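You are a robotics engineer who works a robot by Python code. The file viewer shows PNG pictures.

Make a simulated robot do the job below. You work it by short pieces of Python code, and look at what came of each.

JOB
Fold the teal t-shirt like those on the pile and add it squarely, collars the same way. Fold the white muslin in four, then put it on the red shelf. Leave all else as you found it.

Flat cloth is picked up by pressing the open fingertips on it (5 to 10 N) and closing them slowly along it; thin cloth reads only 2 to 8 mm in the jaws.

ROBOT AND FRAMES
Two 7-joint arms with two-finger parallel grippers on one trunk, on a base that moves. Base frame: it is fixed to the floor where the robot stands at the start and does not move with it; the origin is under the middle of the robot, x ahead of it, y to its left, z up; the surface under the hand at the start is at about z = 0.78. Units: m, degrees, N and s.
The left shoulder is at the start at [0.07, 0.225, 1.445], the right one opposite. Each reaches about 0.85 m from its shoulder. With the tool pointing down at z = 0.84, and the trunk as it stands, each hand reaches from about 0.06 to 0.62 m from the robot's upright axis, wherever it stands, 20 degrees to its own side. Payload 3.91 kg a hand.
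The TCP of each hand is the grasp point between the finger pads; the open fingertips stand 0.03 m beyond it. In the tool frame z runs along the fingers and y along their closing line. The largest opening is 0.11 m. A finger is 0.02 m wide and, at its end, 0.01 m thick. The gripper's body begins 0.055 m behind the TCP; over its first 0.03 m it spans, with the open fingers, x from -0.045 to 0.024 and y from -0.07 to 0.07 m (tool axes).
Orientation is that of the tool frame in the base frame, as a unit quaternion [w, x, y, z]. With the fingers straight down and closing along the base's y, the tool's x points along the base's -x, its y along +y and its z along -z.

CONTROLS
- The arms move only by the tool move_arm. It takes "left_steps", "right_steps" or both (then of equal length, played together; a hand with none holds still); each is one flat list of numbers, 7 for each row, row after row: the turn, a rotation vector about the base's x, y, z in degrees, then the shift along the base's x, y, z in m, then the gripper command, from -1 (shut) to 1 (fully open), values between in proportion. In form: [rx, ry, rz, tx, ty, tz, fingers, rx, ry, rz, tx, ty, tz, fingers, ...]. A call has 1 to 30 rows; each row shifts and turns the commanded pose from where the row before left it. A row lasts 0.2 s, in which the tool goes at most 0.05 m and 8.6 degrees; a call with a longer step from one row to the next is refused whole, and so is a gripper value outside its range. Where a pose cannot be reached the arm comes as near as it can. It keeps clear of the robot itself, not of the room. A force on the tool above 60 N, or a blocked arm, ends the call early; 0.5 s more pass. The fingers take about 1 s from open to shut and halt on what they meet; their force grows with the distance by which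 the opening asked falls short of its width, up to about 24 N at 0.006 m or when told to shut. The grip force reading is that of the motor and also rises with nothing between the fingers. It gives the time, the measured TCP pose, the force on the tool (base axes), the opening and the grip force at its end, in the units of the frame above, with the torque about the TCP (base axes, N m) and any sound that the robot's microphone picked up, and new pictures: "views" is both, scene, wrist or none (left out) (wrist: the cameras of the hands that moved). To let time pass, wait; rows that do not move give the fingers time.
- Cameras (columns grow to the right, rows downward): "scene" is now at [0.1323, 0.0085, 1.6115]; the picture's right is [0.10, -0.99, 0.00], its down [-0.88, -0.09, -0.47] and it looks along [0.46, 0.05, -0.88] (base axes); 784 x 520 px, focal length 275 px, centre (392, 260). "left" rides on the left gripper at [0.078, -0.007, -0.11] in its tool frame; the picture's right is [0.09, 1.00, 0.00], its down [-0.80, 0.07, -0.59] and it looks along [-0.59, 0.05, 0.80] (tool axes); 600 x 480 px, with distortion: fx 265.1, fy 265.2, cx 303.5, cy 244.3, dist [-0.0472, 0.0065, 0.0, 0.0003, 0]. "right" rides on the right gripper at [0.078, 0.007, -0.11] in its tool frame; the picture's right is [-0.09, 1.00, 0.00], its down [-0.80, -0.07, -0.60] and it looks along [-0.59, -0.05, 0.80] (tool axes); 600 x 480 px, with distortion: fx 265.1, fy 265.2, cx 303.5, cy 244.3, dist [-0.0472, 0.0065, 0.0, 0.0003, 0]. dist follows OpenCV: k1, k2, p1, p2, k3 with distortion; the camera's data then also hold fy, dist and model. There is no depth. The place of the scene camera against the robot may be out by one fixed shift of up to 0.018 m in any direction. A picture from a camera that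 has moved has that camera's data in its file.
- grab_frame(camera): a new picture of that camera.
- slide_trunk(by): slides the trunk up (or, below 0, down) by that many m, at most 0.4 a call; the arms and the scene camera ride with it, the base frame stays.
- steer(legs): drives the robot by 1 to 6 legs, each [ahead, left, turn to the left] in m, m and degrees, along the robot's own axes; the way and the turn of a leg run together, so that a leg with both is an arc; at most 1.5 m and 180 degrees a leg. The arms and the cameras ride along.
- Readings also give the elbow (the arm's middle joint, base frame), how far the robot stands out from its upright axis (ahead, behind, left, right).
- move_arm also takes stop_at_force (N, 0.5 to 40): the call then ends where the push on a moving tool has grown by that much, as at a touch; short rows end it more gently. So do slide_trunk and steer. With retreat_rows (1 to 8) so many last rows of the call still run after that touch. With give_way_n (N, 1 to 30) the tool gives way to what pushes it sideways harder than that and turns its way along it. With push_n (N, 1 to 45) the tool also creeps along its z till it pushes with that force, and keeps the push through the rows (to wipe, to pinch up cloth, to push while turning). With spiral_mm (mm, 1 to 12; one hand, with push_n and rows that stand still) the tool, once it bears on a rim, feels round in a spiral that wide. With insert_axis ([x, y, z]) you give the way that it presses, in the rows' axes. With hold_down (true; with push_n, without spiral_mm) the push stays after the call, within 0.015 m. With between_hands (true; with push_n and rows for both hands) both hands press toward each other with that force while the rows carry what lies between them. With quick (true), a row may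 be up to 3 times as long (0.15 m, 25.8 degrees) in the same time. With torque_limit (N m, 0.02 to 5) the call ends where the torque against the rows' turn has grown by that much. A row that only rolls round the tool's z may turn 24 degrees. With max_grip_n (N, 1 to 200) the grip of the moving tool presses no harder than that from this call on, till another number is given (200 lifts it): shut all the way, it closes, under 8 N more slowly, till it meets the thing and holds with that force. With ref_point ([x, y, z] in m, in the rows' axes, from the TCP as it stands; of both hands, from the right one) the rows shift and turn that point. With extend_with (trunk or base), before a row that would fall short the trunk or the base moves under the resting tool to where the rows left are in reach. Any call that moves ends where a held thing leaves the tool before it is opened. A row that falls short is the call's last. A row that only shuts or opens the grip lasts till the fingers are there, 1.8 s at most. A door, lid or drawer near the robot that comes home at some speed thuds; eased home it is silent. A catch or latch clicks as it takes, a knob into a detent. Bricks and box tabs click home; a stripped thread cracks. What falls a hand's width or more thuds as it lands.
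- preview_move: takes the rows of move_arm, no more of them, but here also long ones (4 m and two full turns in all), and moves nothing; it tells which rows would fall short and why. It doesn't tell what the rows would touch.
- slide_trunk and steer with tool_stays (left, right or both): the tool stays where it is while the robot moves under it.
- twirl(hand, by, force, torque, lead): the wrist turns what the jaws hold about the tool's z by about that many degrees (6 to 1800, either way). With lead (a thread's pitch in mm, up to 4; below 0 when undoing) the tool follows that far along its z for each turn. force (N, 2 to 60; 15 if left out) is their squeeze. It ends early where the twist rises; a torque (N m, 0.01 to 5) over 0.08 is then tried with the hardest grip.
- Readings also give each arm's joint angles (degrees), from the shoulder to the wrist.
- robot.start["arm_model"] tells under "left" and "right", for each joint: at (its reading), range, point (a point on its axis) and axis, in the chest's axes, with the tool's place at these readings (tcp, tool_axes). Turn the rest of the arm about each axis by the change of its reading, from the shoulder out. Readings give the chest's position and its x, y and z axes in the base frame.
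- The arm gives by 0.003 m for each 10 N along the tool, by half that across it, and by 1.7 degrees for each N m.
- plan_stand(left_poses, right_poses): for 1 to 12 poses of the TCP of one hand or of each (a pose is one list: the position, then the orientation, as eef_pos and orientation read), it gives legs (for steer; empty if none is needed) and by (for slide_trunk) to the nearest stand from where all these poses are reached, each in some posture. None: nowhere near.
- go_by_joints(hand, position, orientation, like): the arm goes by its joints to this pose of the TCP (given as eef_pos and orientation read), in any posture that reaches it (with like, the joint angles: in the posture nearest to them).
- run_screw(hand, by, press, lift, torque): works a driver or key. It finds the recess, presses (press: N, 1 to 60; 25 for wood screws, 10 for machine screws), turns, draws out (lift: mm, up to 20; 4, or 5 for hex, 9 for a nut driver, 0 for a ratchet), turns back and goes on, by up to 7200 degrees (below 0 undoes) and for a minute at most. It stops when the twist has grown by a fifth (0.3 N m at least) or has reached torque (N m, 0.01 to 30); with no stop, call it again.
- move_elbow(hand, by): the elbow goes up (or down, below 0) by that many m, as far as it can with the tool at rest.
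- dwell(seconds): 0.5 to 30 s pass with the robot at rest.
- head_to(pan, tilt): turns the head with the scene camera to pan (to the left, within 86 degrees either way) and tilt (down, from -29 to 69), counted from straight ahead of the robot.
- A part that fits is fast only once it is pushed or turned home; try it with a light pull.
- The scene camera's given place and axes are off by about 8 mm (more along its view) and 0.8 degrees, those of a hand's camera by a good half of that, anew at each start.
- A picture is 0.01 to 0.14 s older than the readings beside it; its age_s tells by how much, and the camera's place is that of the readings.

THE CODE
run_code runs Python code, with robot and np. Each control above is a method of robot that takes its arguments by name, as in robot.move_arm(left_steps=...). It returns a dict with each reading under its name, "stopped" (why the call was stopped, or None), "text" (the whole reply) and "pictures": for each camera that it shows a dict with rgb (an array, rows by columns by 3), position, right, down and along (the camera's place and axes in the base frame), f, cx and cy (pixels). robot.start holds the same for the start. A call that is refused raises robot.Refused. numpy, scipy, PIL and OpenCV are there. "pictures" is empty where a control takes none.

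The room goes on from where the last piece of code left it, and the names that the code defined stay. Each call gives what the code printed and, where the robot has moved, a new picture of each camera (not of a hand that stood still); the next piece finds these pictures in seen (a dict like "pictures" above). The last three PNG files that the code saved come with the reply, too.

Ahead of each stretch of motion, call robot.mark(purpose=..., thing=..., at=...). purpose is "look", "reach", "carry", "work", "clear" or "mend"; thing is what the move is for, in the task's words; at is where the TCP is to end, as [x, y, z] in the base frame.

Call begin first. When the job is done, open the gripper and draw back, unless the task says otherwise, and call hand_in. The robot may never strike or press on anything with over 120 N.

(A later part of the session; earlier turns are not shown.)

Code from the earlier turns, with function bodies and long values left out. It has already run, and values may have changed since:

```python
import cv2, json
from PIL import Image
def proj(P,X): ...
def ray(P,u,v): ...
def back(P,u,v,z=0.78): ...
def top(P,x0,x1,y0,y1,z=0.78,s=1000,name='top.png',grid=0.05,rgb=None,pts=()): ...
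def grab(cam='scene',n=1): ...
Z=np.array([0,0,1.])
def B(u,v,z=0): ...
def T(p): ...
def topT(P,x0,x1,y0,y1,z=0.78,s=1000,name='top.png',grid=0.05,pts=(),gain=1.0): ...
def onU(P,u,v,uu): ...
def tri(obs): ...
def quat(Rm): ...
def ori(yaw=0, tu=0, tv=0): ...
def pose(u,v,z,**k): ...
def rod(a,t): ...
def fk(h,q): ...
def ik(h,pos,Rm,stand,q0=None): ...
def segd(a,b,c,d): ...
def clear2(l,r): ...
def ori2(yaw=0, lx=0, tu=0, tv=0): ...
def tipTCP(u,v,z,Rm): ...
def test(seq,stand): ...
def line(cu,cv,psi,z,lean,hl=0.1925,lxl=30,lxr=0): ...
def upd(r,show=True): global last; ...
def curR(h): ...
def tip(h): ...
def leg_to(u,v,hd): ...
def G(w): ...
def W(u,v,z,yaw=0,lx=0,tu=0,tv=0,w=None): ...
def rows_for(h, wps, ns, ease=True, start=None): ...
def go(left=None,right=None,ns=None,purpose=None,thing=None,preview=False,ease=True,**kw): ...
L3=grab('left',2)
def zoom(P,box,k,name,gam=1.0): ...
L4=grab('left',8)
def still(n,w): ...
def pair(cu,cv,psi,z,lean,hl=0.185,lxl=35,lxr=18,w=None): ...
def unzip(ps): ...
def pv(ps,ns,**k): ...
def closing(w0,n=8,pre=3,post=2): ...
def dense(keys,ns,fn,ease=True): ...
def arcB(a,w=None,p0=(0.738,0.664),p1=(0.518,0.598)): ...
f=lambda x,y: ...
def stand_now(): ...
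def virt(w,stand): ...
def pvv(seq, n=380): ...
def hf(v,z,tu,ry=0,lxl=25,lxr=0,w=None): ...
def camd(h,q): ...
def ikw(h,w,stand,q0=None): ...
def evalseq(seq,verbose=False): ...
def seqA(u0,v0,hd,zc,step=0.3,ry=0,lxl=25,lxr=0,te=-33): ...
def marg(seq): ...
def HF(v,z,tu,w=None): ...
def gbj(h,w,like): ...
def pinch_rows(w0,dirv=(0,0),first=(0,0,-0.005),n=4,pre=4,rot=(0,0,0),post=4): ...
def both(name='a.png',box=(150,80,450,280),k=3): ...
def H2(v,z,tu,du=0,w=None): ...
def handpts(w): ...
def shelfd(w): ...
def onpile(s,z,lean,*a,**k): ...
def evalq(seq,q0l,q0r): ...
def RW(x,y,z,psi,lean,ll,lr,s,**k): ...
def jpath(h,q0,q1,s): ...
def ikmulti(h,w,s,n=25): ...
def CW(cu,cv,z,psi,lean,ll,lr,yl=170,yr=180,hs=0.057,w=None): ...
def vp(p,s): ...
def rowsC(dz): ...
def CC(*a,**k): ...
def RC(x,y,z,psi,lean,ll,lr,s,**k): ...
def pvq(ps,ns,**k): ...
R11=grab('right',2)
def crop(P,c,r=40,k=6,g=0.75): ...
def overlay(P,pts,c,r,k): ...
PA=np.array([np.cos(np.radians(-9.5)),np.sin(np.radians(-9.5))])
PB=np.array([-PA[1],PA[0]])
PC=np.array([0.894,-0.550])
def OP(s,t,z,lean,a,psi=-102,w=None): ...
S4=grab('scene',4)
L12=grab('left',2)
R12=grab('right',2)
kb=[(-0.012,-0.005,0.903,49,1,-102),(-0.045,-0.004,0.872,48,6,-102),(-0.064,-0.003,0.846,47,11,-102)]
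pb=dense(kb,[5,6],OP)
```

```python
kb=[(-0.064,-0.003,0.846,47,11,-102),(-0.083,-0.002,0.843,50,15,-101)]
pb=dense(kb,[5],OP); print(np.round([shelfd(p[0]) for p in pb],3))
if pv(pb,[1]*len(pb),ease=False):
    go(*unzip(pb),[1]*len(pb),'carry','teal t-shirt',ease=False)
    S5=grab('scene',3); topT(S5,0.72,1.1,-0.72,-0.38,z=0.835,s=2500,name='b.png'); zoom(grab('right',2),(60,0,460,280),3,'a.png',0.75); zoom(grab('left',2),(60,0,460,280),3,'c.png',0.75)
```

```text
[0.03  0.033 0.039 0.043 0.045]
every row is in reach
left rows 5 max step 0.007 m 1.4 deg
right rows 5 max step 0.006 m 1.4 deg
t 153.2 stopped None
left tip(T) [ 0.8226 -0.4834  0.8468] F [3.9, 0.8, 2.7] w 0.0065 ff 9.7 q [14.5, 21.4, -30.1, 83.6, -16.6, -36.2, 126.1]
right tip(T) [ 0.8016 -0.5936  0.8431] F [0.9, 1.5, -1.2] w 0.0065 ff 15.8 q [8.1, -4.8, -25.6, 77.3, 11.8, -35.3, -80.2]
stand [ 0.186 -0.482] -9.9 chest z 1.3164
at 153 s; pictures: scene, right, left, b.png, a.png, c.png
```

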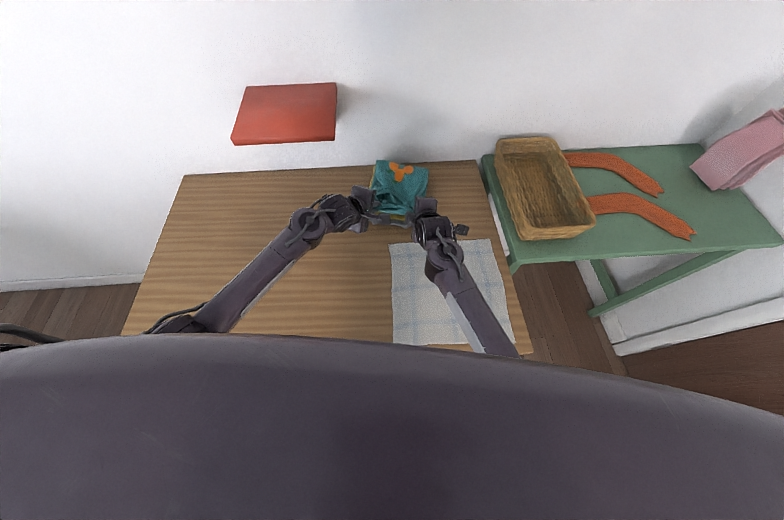

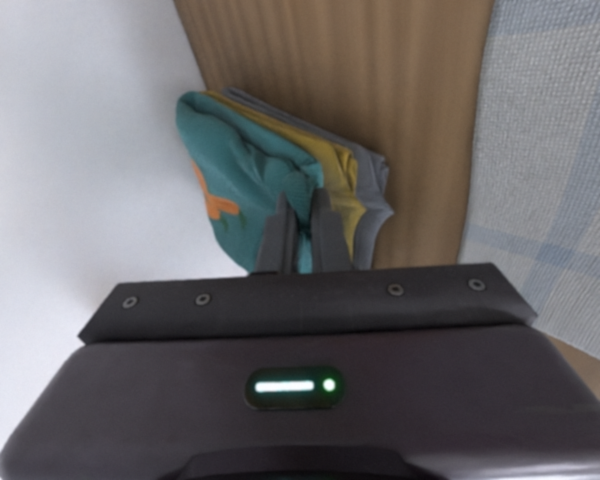

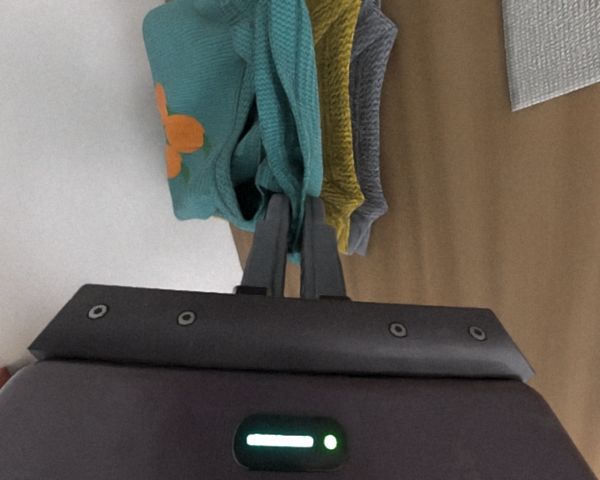

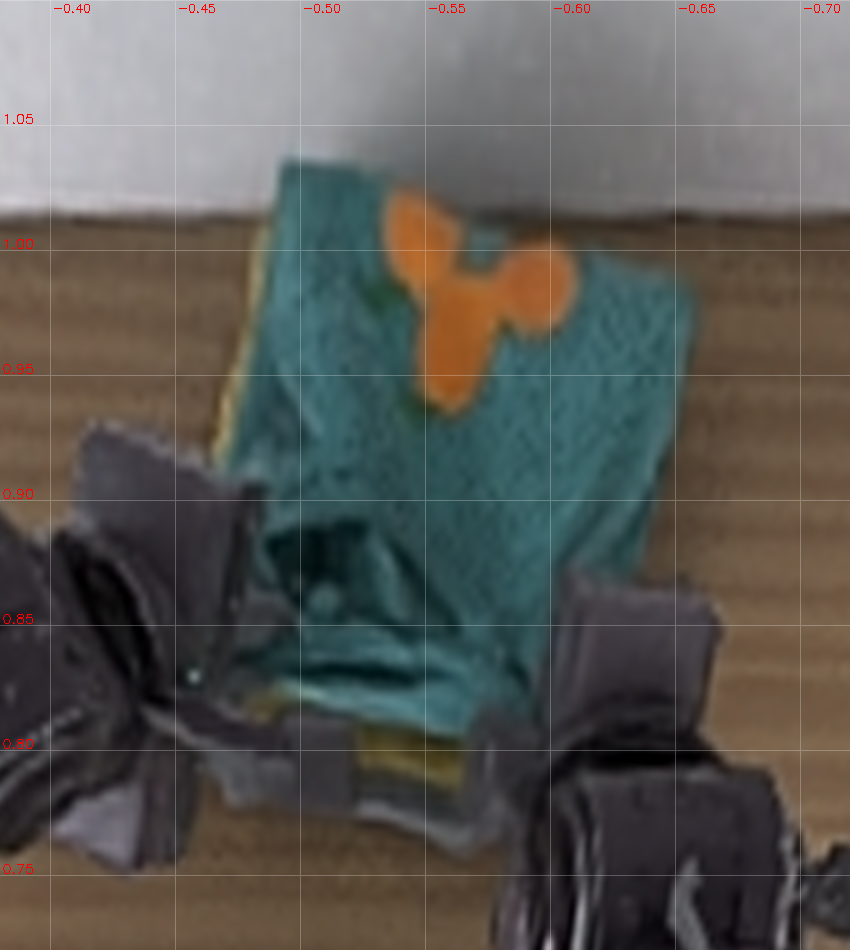

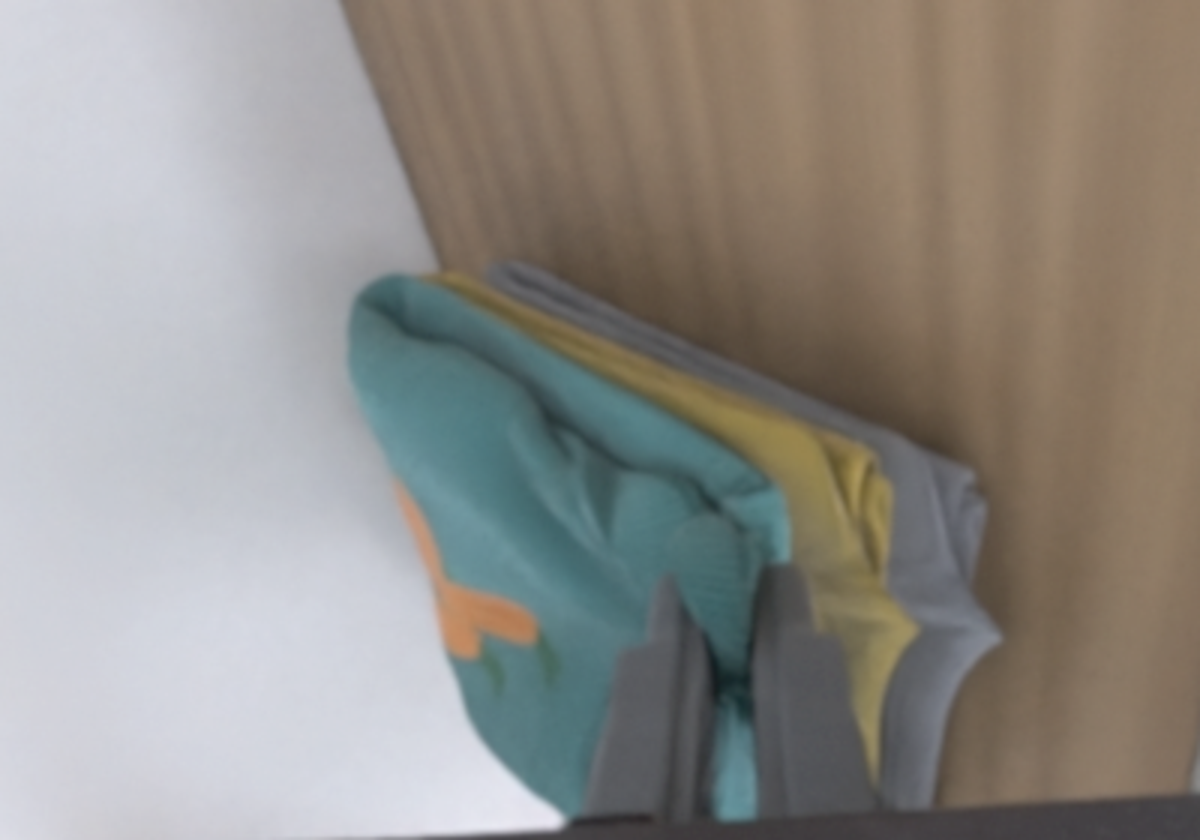

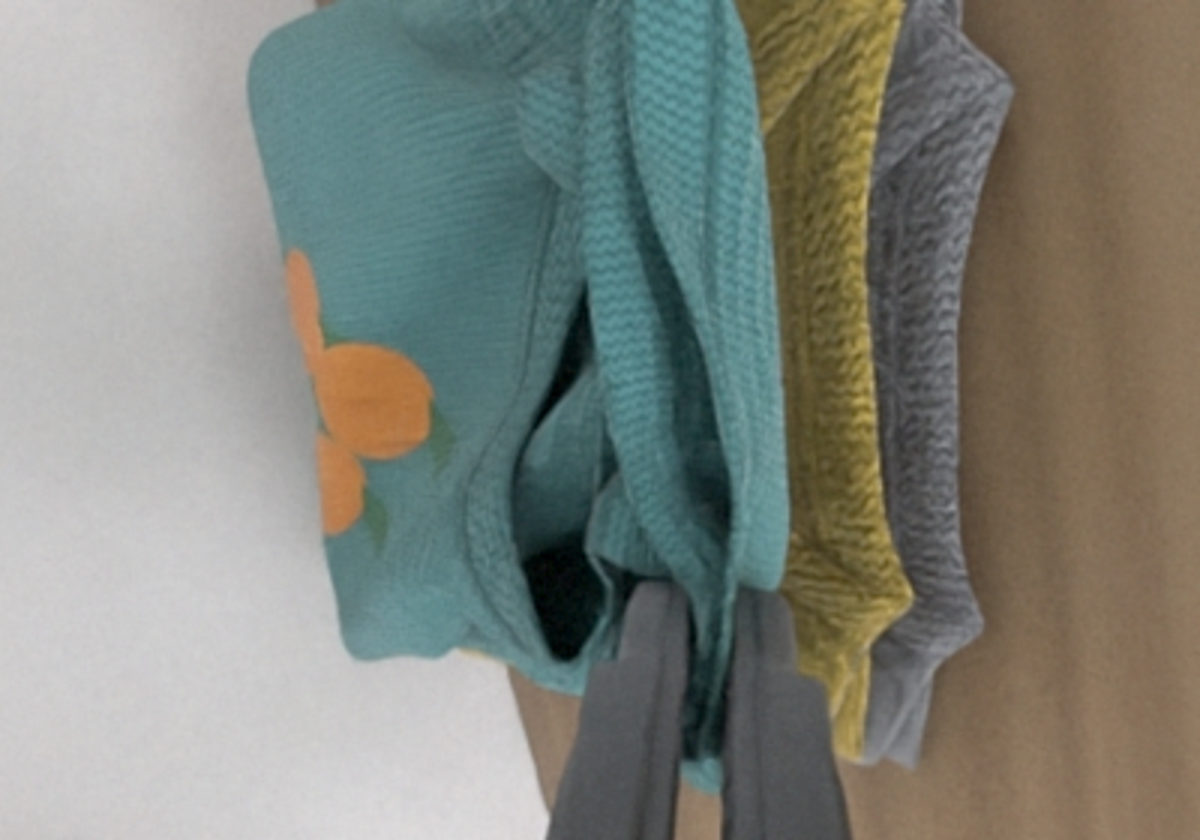

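```python
ps=[OP(-0.085,-0.002,0.851,47,15,-101,0.032),OP(-0.115,-0.002,0.848,30,17,-101,0.036),OP(-0.15,-0.002,0.845,22,19,-101,0.036),OP(-0.175,-0.002,0.90,25,21,-101,0.036)]
print([round(shelfd(p[0]),3) for p in ps])
if pv(ps,[6,5,5,5]):
    go(*unzip(ps),[6,5,5,5],'clear','teal t-shirt')
    S5=grab('scene',4); topT(S5,0.72,1.1,-0.72,-0.38,z=0.835,s=2500,name='b.png'); zoom(grab('right',2),(0,0,400,280),3,'a.png',0.75); zoom(grab('left',2),(0,0,400,280),3,'c.png',0.75)
```

```text
[np.float64(0.038), np.float64(0.02), np.float64(0.034), np.float64(0.047)]
every row is in reach
left rows 21 max step 0.016 m 3.7 deg
right rows 21 max step 0.016 m 3.7 deg
t 158.1 stopped None
left tip(T) [ 0.7318 -0.4678  0.9034] F [2.8, 0.8, -2.0] w 0.036 ff 0.1 q [17.4, 9.1, -3.2, 91.0, -83.7, -60.0, 165.1]
right tip(T) [ 0.7106 -0.5775  0.9001] F [-1.0, -0.5, -1.3] w 0.0362 ff 0.0 q [11.2, 1.1, -36.3, 96.4, 18.4, -80.4, -71.8]
stand [ 0.186 -0.482] -9.9 chest z 1.3166
at 158 s; pictures: scene, right, left, b.png, a.png, c.png
```

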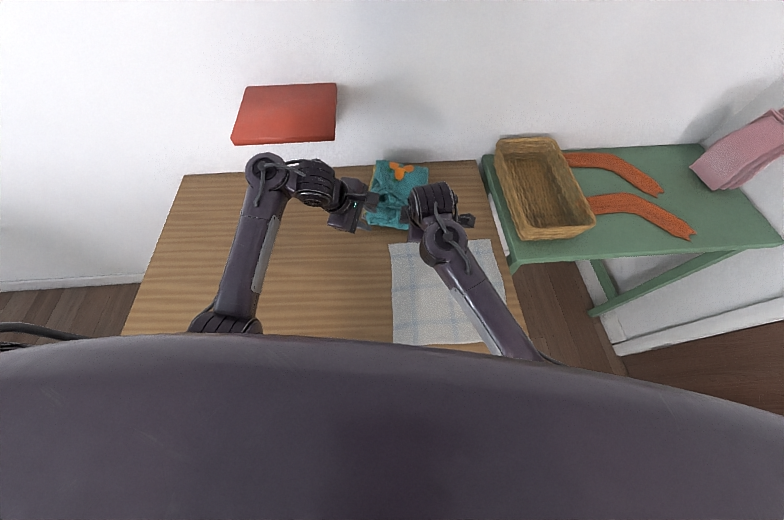

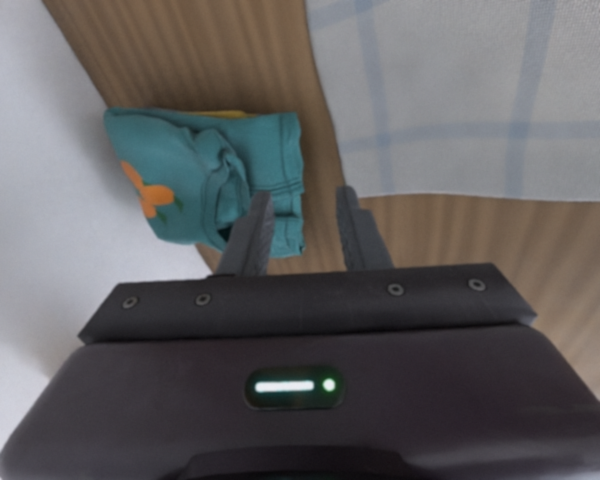

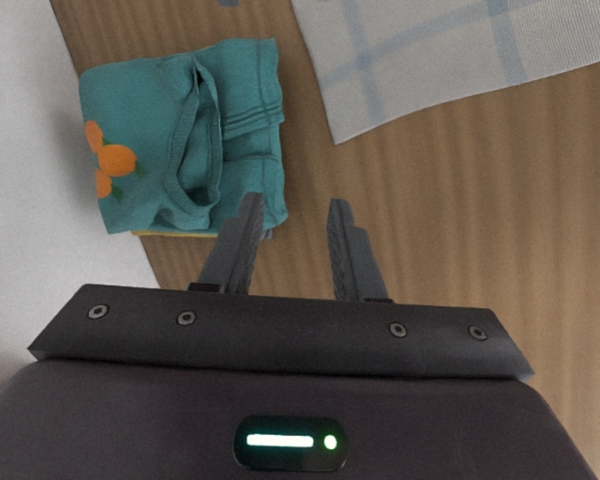

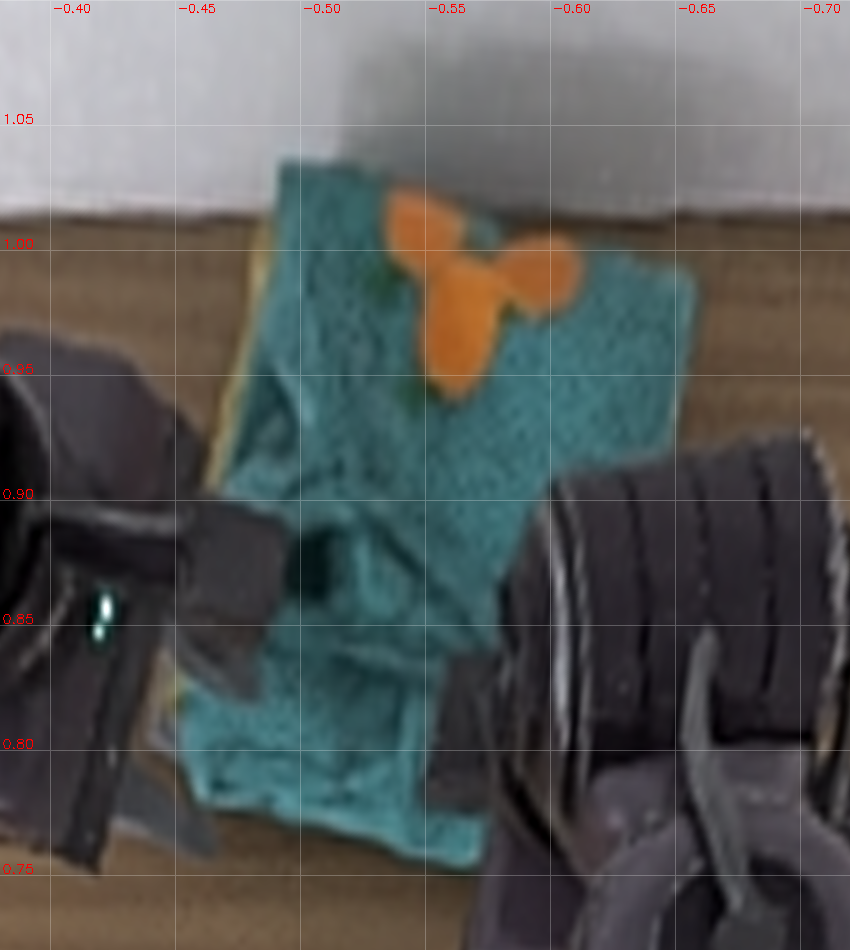

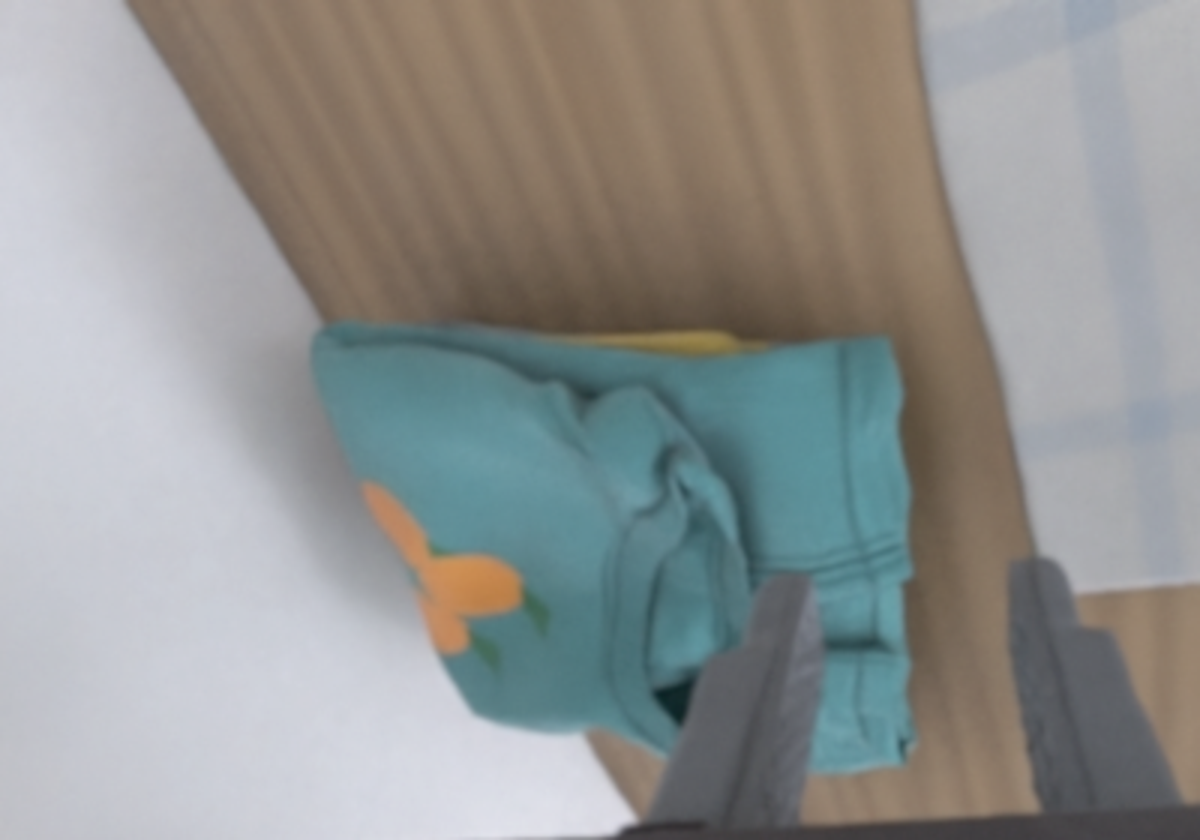

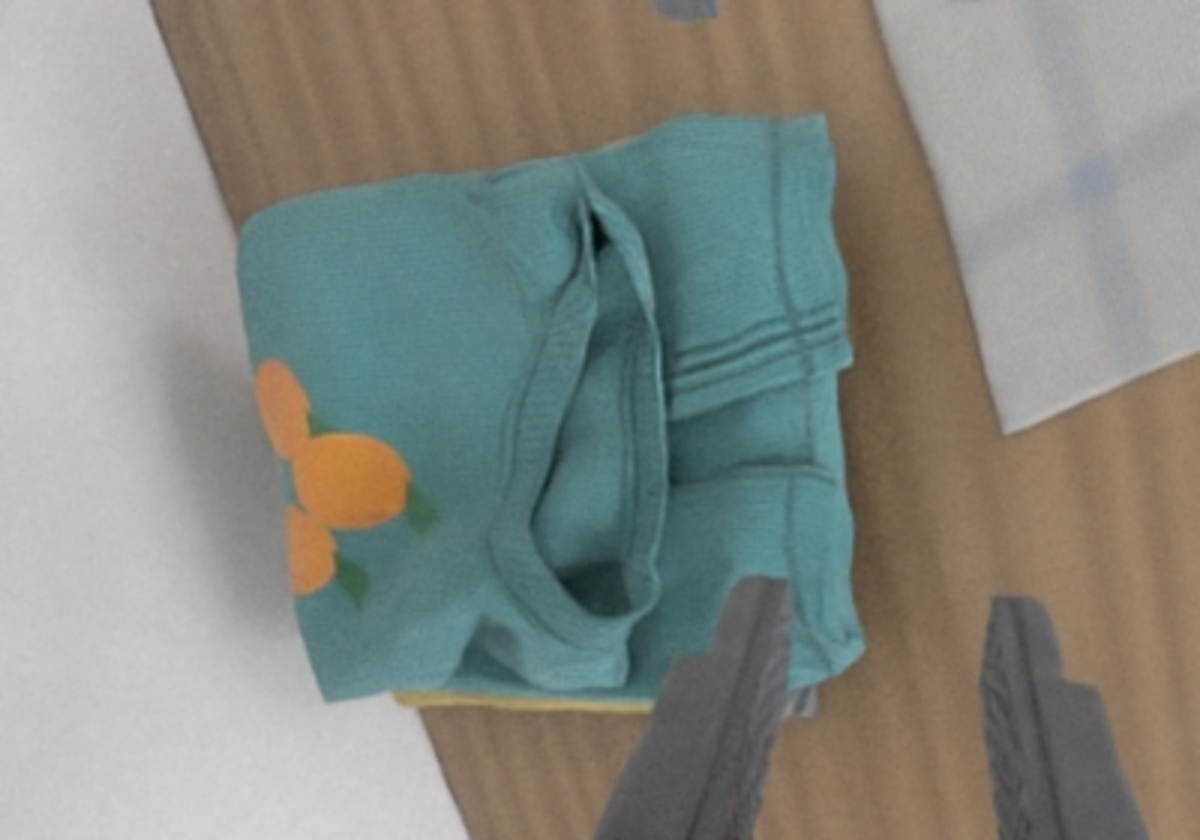

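```python
L13=grab('left',4); R13=grab('right',4)
def ST(p): c=p[:2]-PC; return np.array([c@PA,c@PB,p[2]]).round(3)
g=lambda x,y:(x/3-0.33,y/3-0.33)
for n,a,b in [('top orange',(350,480),(470,585)),('leaf1 tip',(425,530),(543,635)),('leaf2 tip',(360,608),(497,672)),('hem R corner',(825,115),(890,338)),('flapB corner',(852,365),(910,578)),('flapA corner',(836,478),(900,655)),('hem L corner',(862,650),(915,745)),('neck R',(590,205),(678,478)),('front dip',(530,520),(650,660)),('fold R',(250,215),(318,335)),('fold L',(327,700),(475,715)),('shoulder R',(575,158),(640,385))]:
    p=T(tri([(L13,*g(*a)),(R13,*g(*b))])); print(n,ST(p))
def topS(P,z,name=None,s=2500,gain=1.0,lim=(0.17,0.13)):
    Q=dict(P); M=np.array([[PA[0],PA[1],0],[PB[0],PB[1],0],[0,0,1]])
    for k in ['right','down','along']: Q[k]=M@T(P[k])
    Q['position']=M@(T(P['position'])-[PC[0],PC[1],0]); Q['rgb']=np.clip(P['rgb']*gain,0,255).astype(np.uint8)
    return top(Q,-lim[0],lim[0],-lim[1],lim[1],z,s,name)
Image.fromarray(np.hstack([topS(L13,0.84,gain=1.3),topS(R13,0.84,gain=1.3),topS(S4,0.82,gain=1.2)])).save('a.png')
```

```text
top orange [ 0.052 -0.004  0.854]
leaf1 tip [0.024 0.016 0.852]
leaf2 tip [0.062 0.04  0.857]
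hem R corner [-0.127 -0.084  0.808]
flapB corner [-0.13  -0.013  0.818]
flapA corner [-0.122  0.018  0.82 ]
hem L corner [-0.116  0.074  0.808]
neck R [-0.077 -0.06   0.854]
front dip [-0.029  0.019  0.851]
fold R [ 0.075 -0.097  0.848]
fold L [0.099 0.074 0.857]
shoulder R [-0.061 -0.08   0.84 ]
at 158 s; pictures: a.png
```

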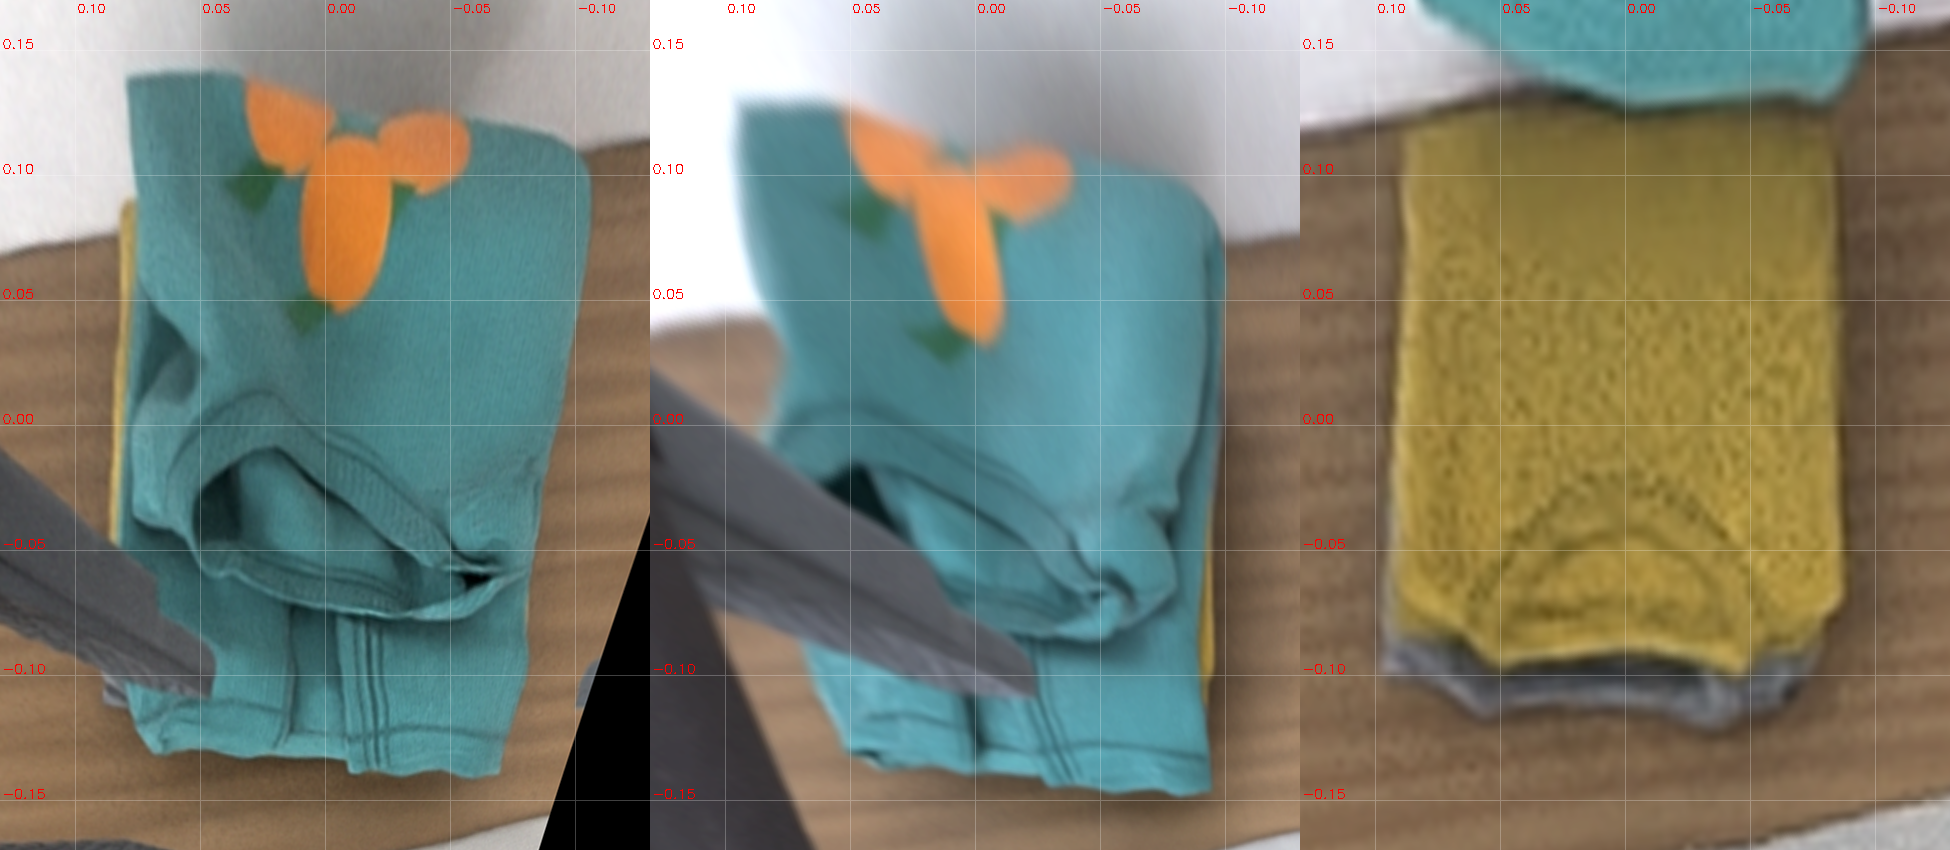

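```python
def OQ(sl,sr,z,lean,a=12,w=None,tl=0.058,tr=-0.058,zl=0.0):
    l,r_=OP(0,0,z,lean,a,-99.5,w); l['p']=np.r_[PC+PA*sl+PB*tl,z+zl]; r_['p']=np.r_[PC+PA*sr+PB*tr,z]
    l['R']=rod(Z,np.radians(0))@l['R']; return l,r_
ps=[OQ(-0.145,-0.155,0.885,45,16,0.034),OQ(-0.10,-0.115,0.862,60,12,0.034)]
print([round(shelfd(p[0]),3) for p in ps],[handpts(p)[:,2].min().round(3) for p in ps[-1]], T(ps[-1][0]['R'][:,1]).round(2),T(ps[-1][1]['R'][:,1]).round(2))
if pv(ps+[OQ(-0.04,-0.06,0.848,60),OQ(-0.10,-0.10,0.845,62)],[6,6,4,4]):
    go(*unzip(ps),[6,6],'mend','teal t-shirt')
    L14=grab('left',4); R14=grab('right',4); zoom(L14,(100,0,400,300),4,'a.png',0.7); zoom(R14,(100,50,400,300),4,'b.png',0.7)
    topS(grab('scene',4),0.845,'c.png',gain=1.2,s=3000)
```

```text
[np.float64(0.072), np.float64(0.074)] [np.float64(0.842), np.float64(0.826)] [-0.5   0.25 -0.83] [-0.49  0.08 -0.87]
every row is in reach
left rows 12 max step 0.010 m 3.9 deg
right rows 12 max step 0.010 m 3.9 deg
t 160.9 stopped None
left tip(T) [ 0.804  -0.4766  0.8629] F [2.4, -0.9, 2.6] w 0.036 ff 0.0 q [6.5, 22.8, -34.2, 91.2, 4.2, -32.1, 115.9]
right tip(T) [ 0.7712 -0.5885  0.8625] F [0.7, 1.1, -0.5] w 0.0362 ff 0.0 q [4.2, 7.6, -36.4, 85.8, 13.3, -26.0, -70.5]
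stand [ 0.186 -0.482] -9.9 chest z 1.3168
at 161 s; pictures: scene, right, left, a.png, b.png, c.png
```

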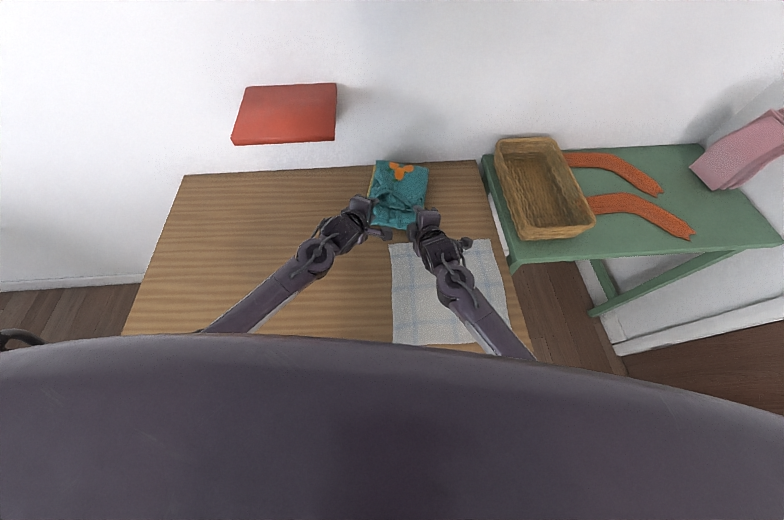

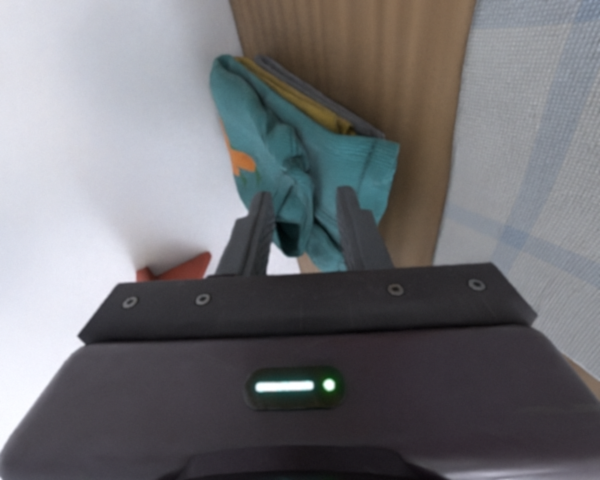

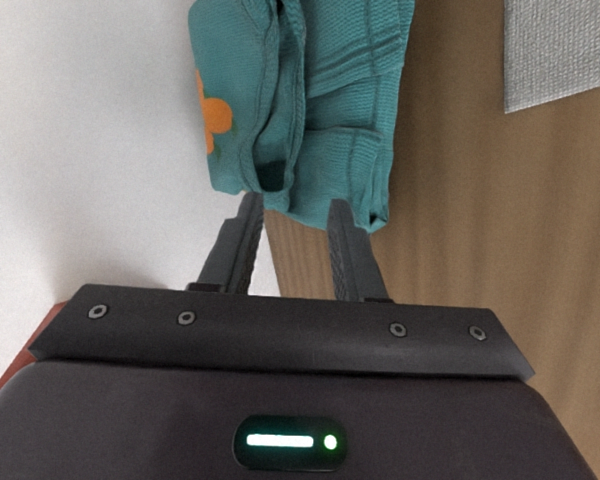

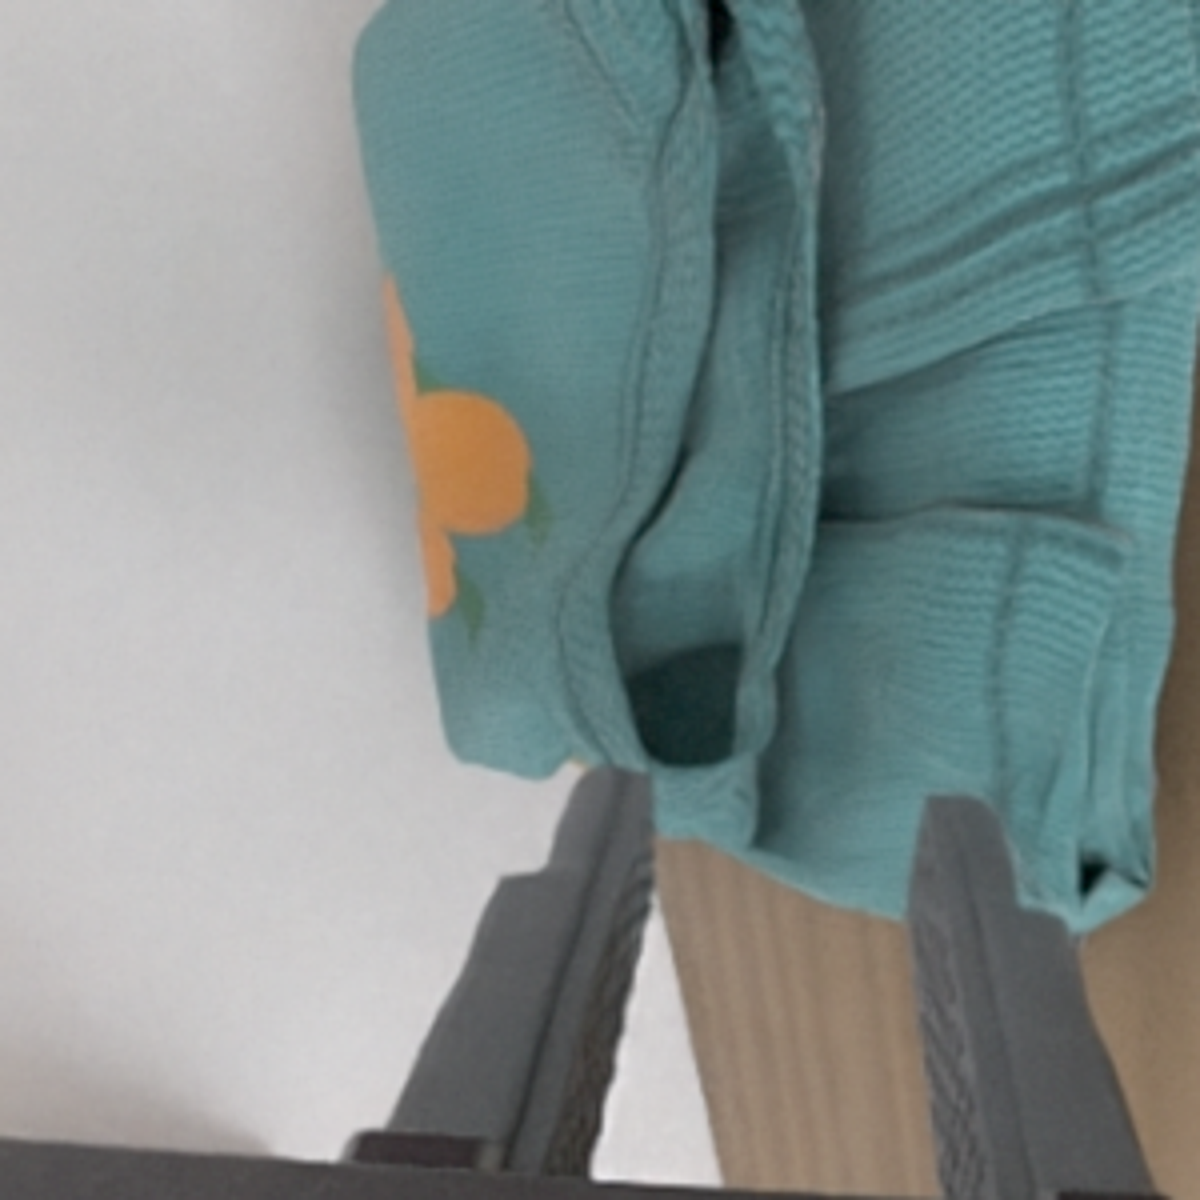

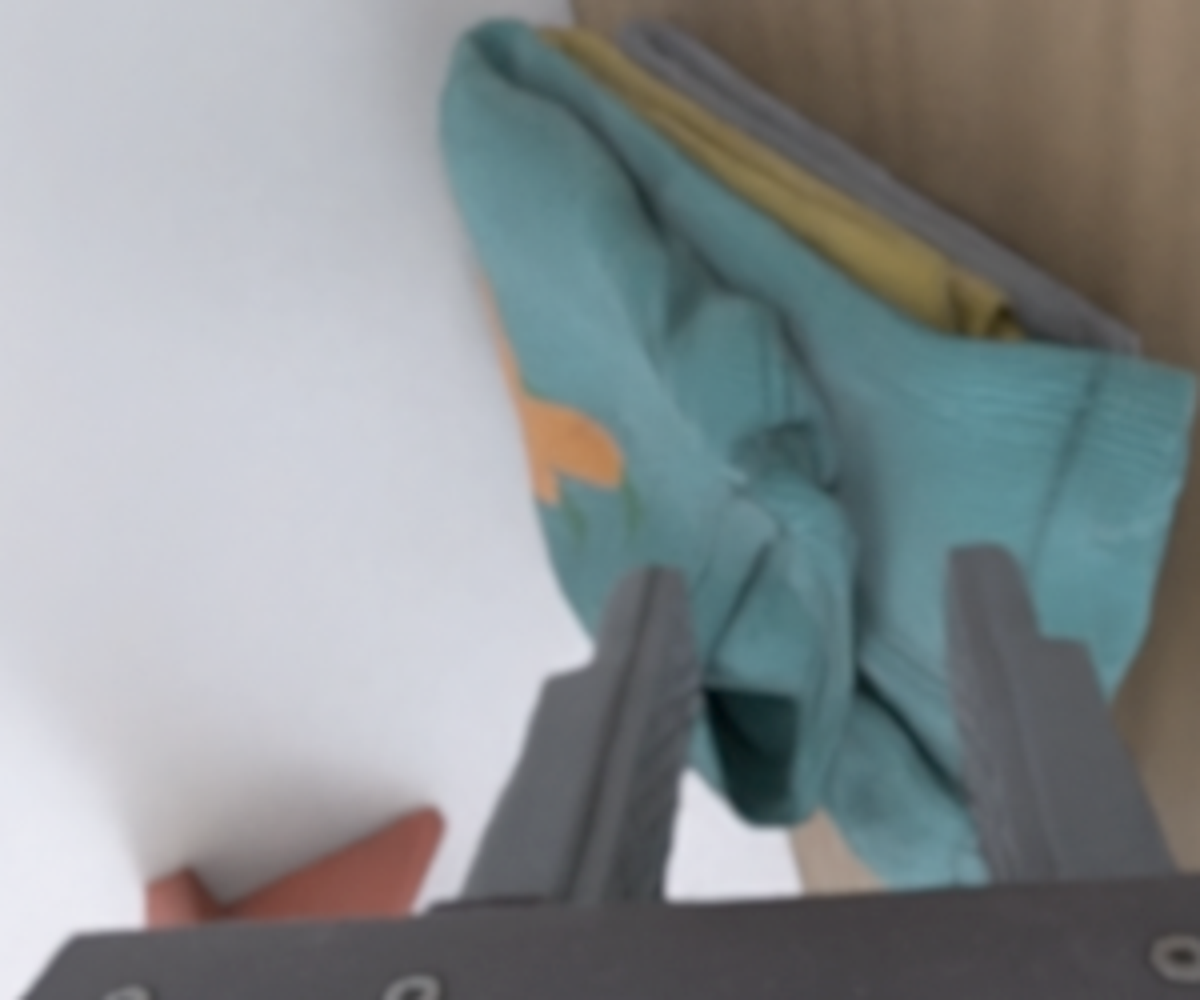

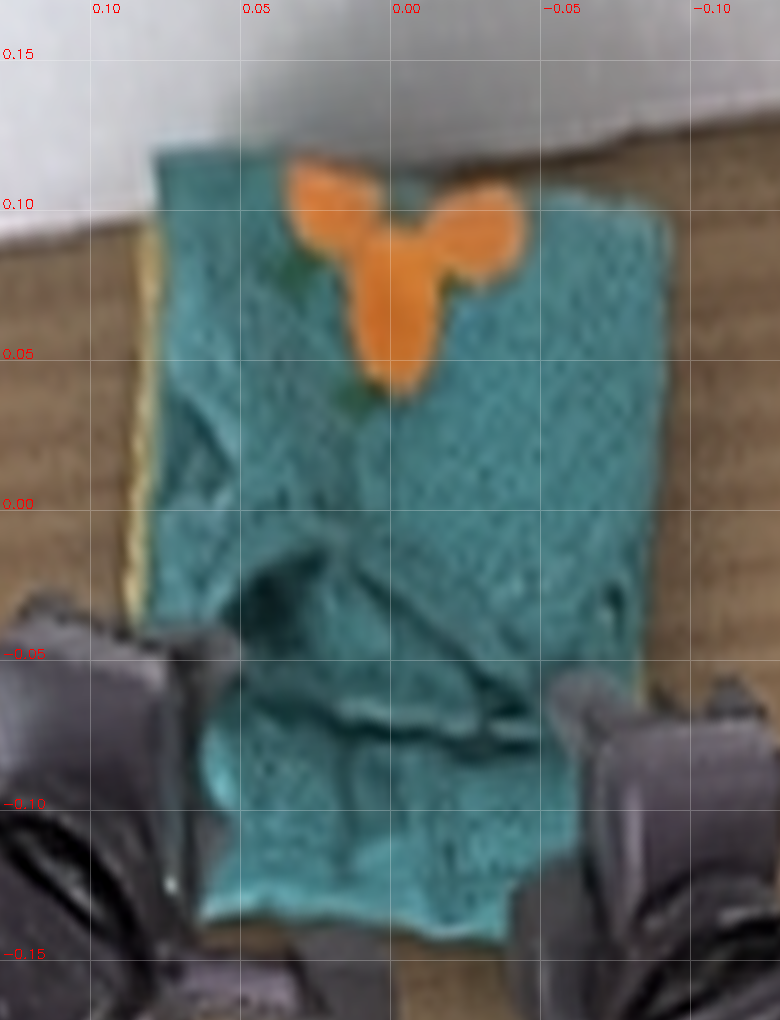

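```python
g4=lambda x,y,x0=100,y0=0:(x0+x/4-0.37,y0+y/4-0.37)
print('neck L',ST(T(tri([(L13,*g(657,598)),(L14,*g4(775,722))]))))
print('shoulder L',ST(T(tri([(L13,*g(627,680)),(L14,*g4(752,845))]))))
print('loop L',ST(T(tri([(L13,*g(600,615)),(L14,*g4(670,765))]))))
print('flapA/back neck',ST(T(tri([(L13,*g(836,478)),(L14,*g4(1128,545))]))))
print('neck R',ST(T(tri([(R13,*g(678,478)),(R14,*g4(778,530,100,50)),(L13,*g(590,205))]))))
print('shoulder R',ST(T(tri([(R13,*g(640,385)),(R14,*g4(760,295,100,50))]))))
print('leaf',ST(T(tri([(L13,*g(425,530)),(L14,*g4(540,545)),(R14,*g4(633,535,100,50))]))))
def SB(s,t,z): c=PC+PA*s+PB*t; return B(c[0],c[1],z)
for P,nm,box in ((L14,'a.png',(100,0,400,300)),(R14,'b.png',(100,50,400,300))):
    o=np.array(Image.fromarray((255*(P['rgb']/255.)**0.7).astype(np.uint8)).crop(box).resize(((box[2]-box[0])*3,(box[3]-box[1])*3),Image.BICUBIC))
    for s_ in (-0.12,-0.08,-0.04):
        for t_ in (-0.06,0,0.06):
            q=(proj(P,SB(s_,t_,0.828))-box[:2])*3; cv2.circle(o,(int(q[0]),int(q[1])),4,(255,0,0),-1)
    Image.fromarray(o).save(nm)
```

```text
neck L [-0.062  0.048  0.845]
shoulder L [-0.04   0.076  0.841]
loop L [-0.058  0.051  0.865]
flapA/back neck [-0.117  0.019  0.815]
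neck R [-0.081 -0.058  0.856]
shoulder R [-0.062 -0.082  0.839]
leaf [0.026 0.016 0.851]
at 161 s; pictures: a.png, b.png
```

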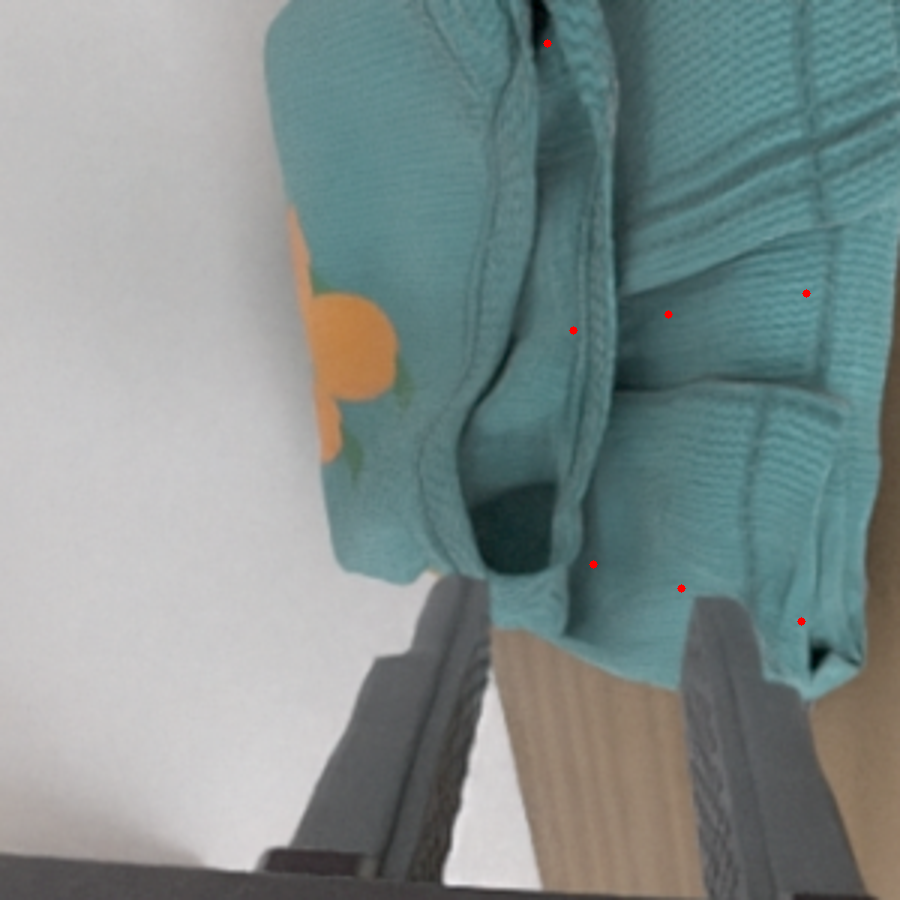

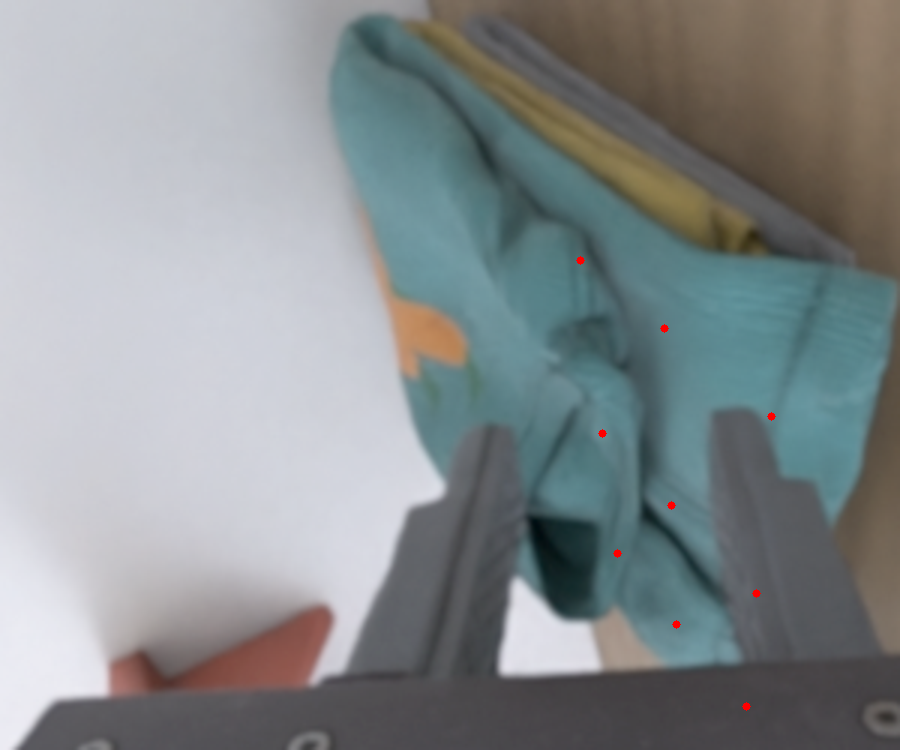

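```python
k=dict(tl=0.06,tr=-0.062)
ps=[OQ(-0.075,-0.098,0.853,61,12,0.04,**k),OQ(-0.028,-0.052,0.853,61,12,0.04,**k)]
print([round(shelfd(p[0]),3) for p in ps])
if pv(ps,[4,6]):
    go(*unzip(ps),[4,6],'mend','teal t-shirt'); both(box=(150,50,420,290),k=3)
```

```text
[np.float64(0.058), np.float64(0.032)]
every row is in reach
left rows 10 max step 0.009 m 0.3 deg
right rows 10 max step 0.010 m 0.3 deg
t 163.3 stopped None
left tip(T) [ 0.8766 -0.4868  0.8532] F [0.7, -0.4, 1.9] w 0.04 ff 0.2 q [18.3, 16.8, -33.5, 73.8, -0.4, -26.8, 116.3]
right tip(T) [ 0.8321 -0.6028  0.8528] F [0.0, 1.7, -0.9] w 0.039 ff 0.0 q [14.1, 4.2, -34.1, 71.6, 8.4, -21.6, -67.5]
stand [ 0.186 -0.482] -9.9 chest z 1.3164
at 163 s; pictures: scene, right, left, a.png
```

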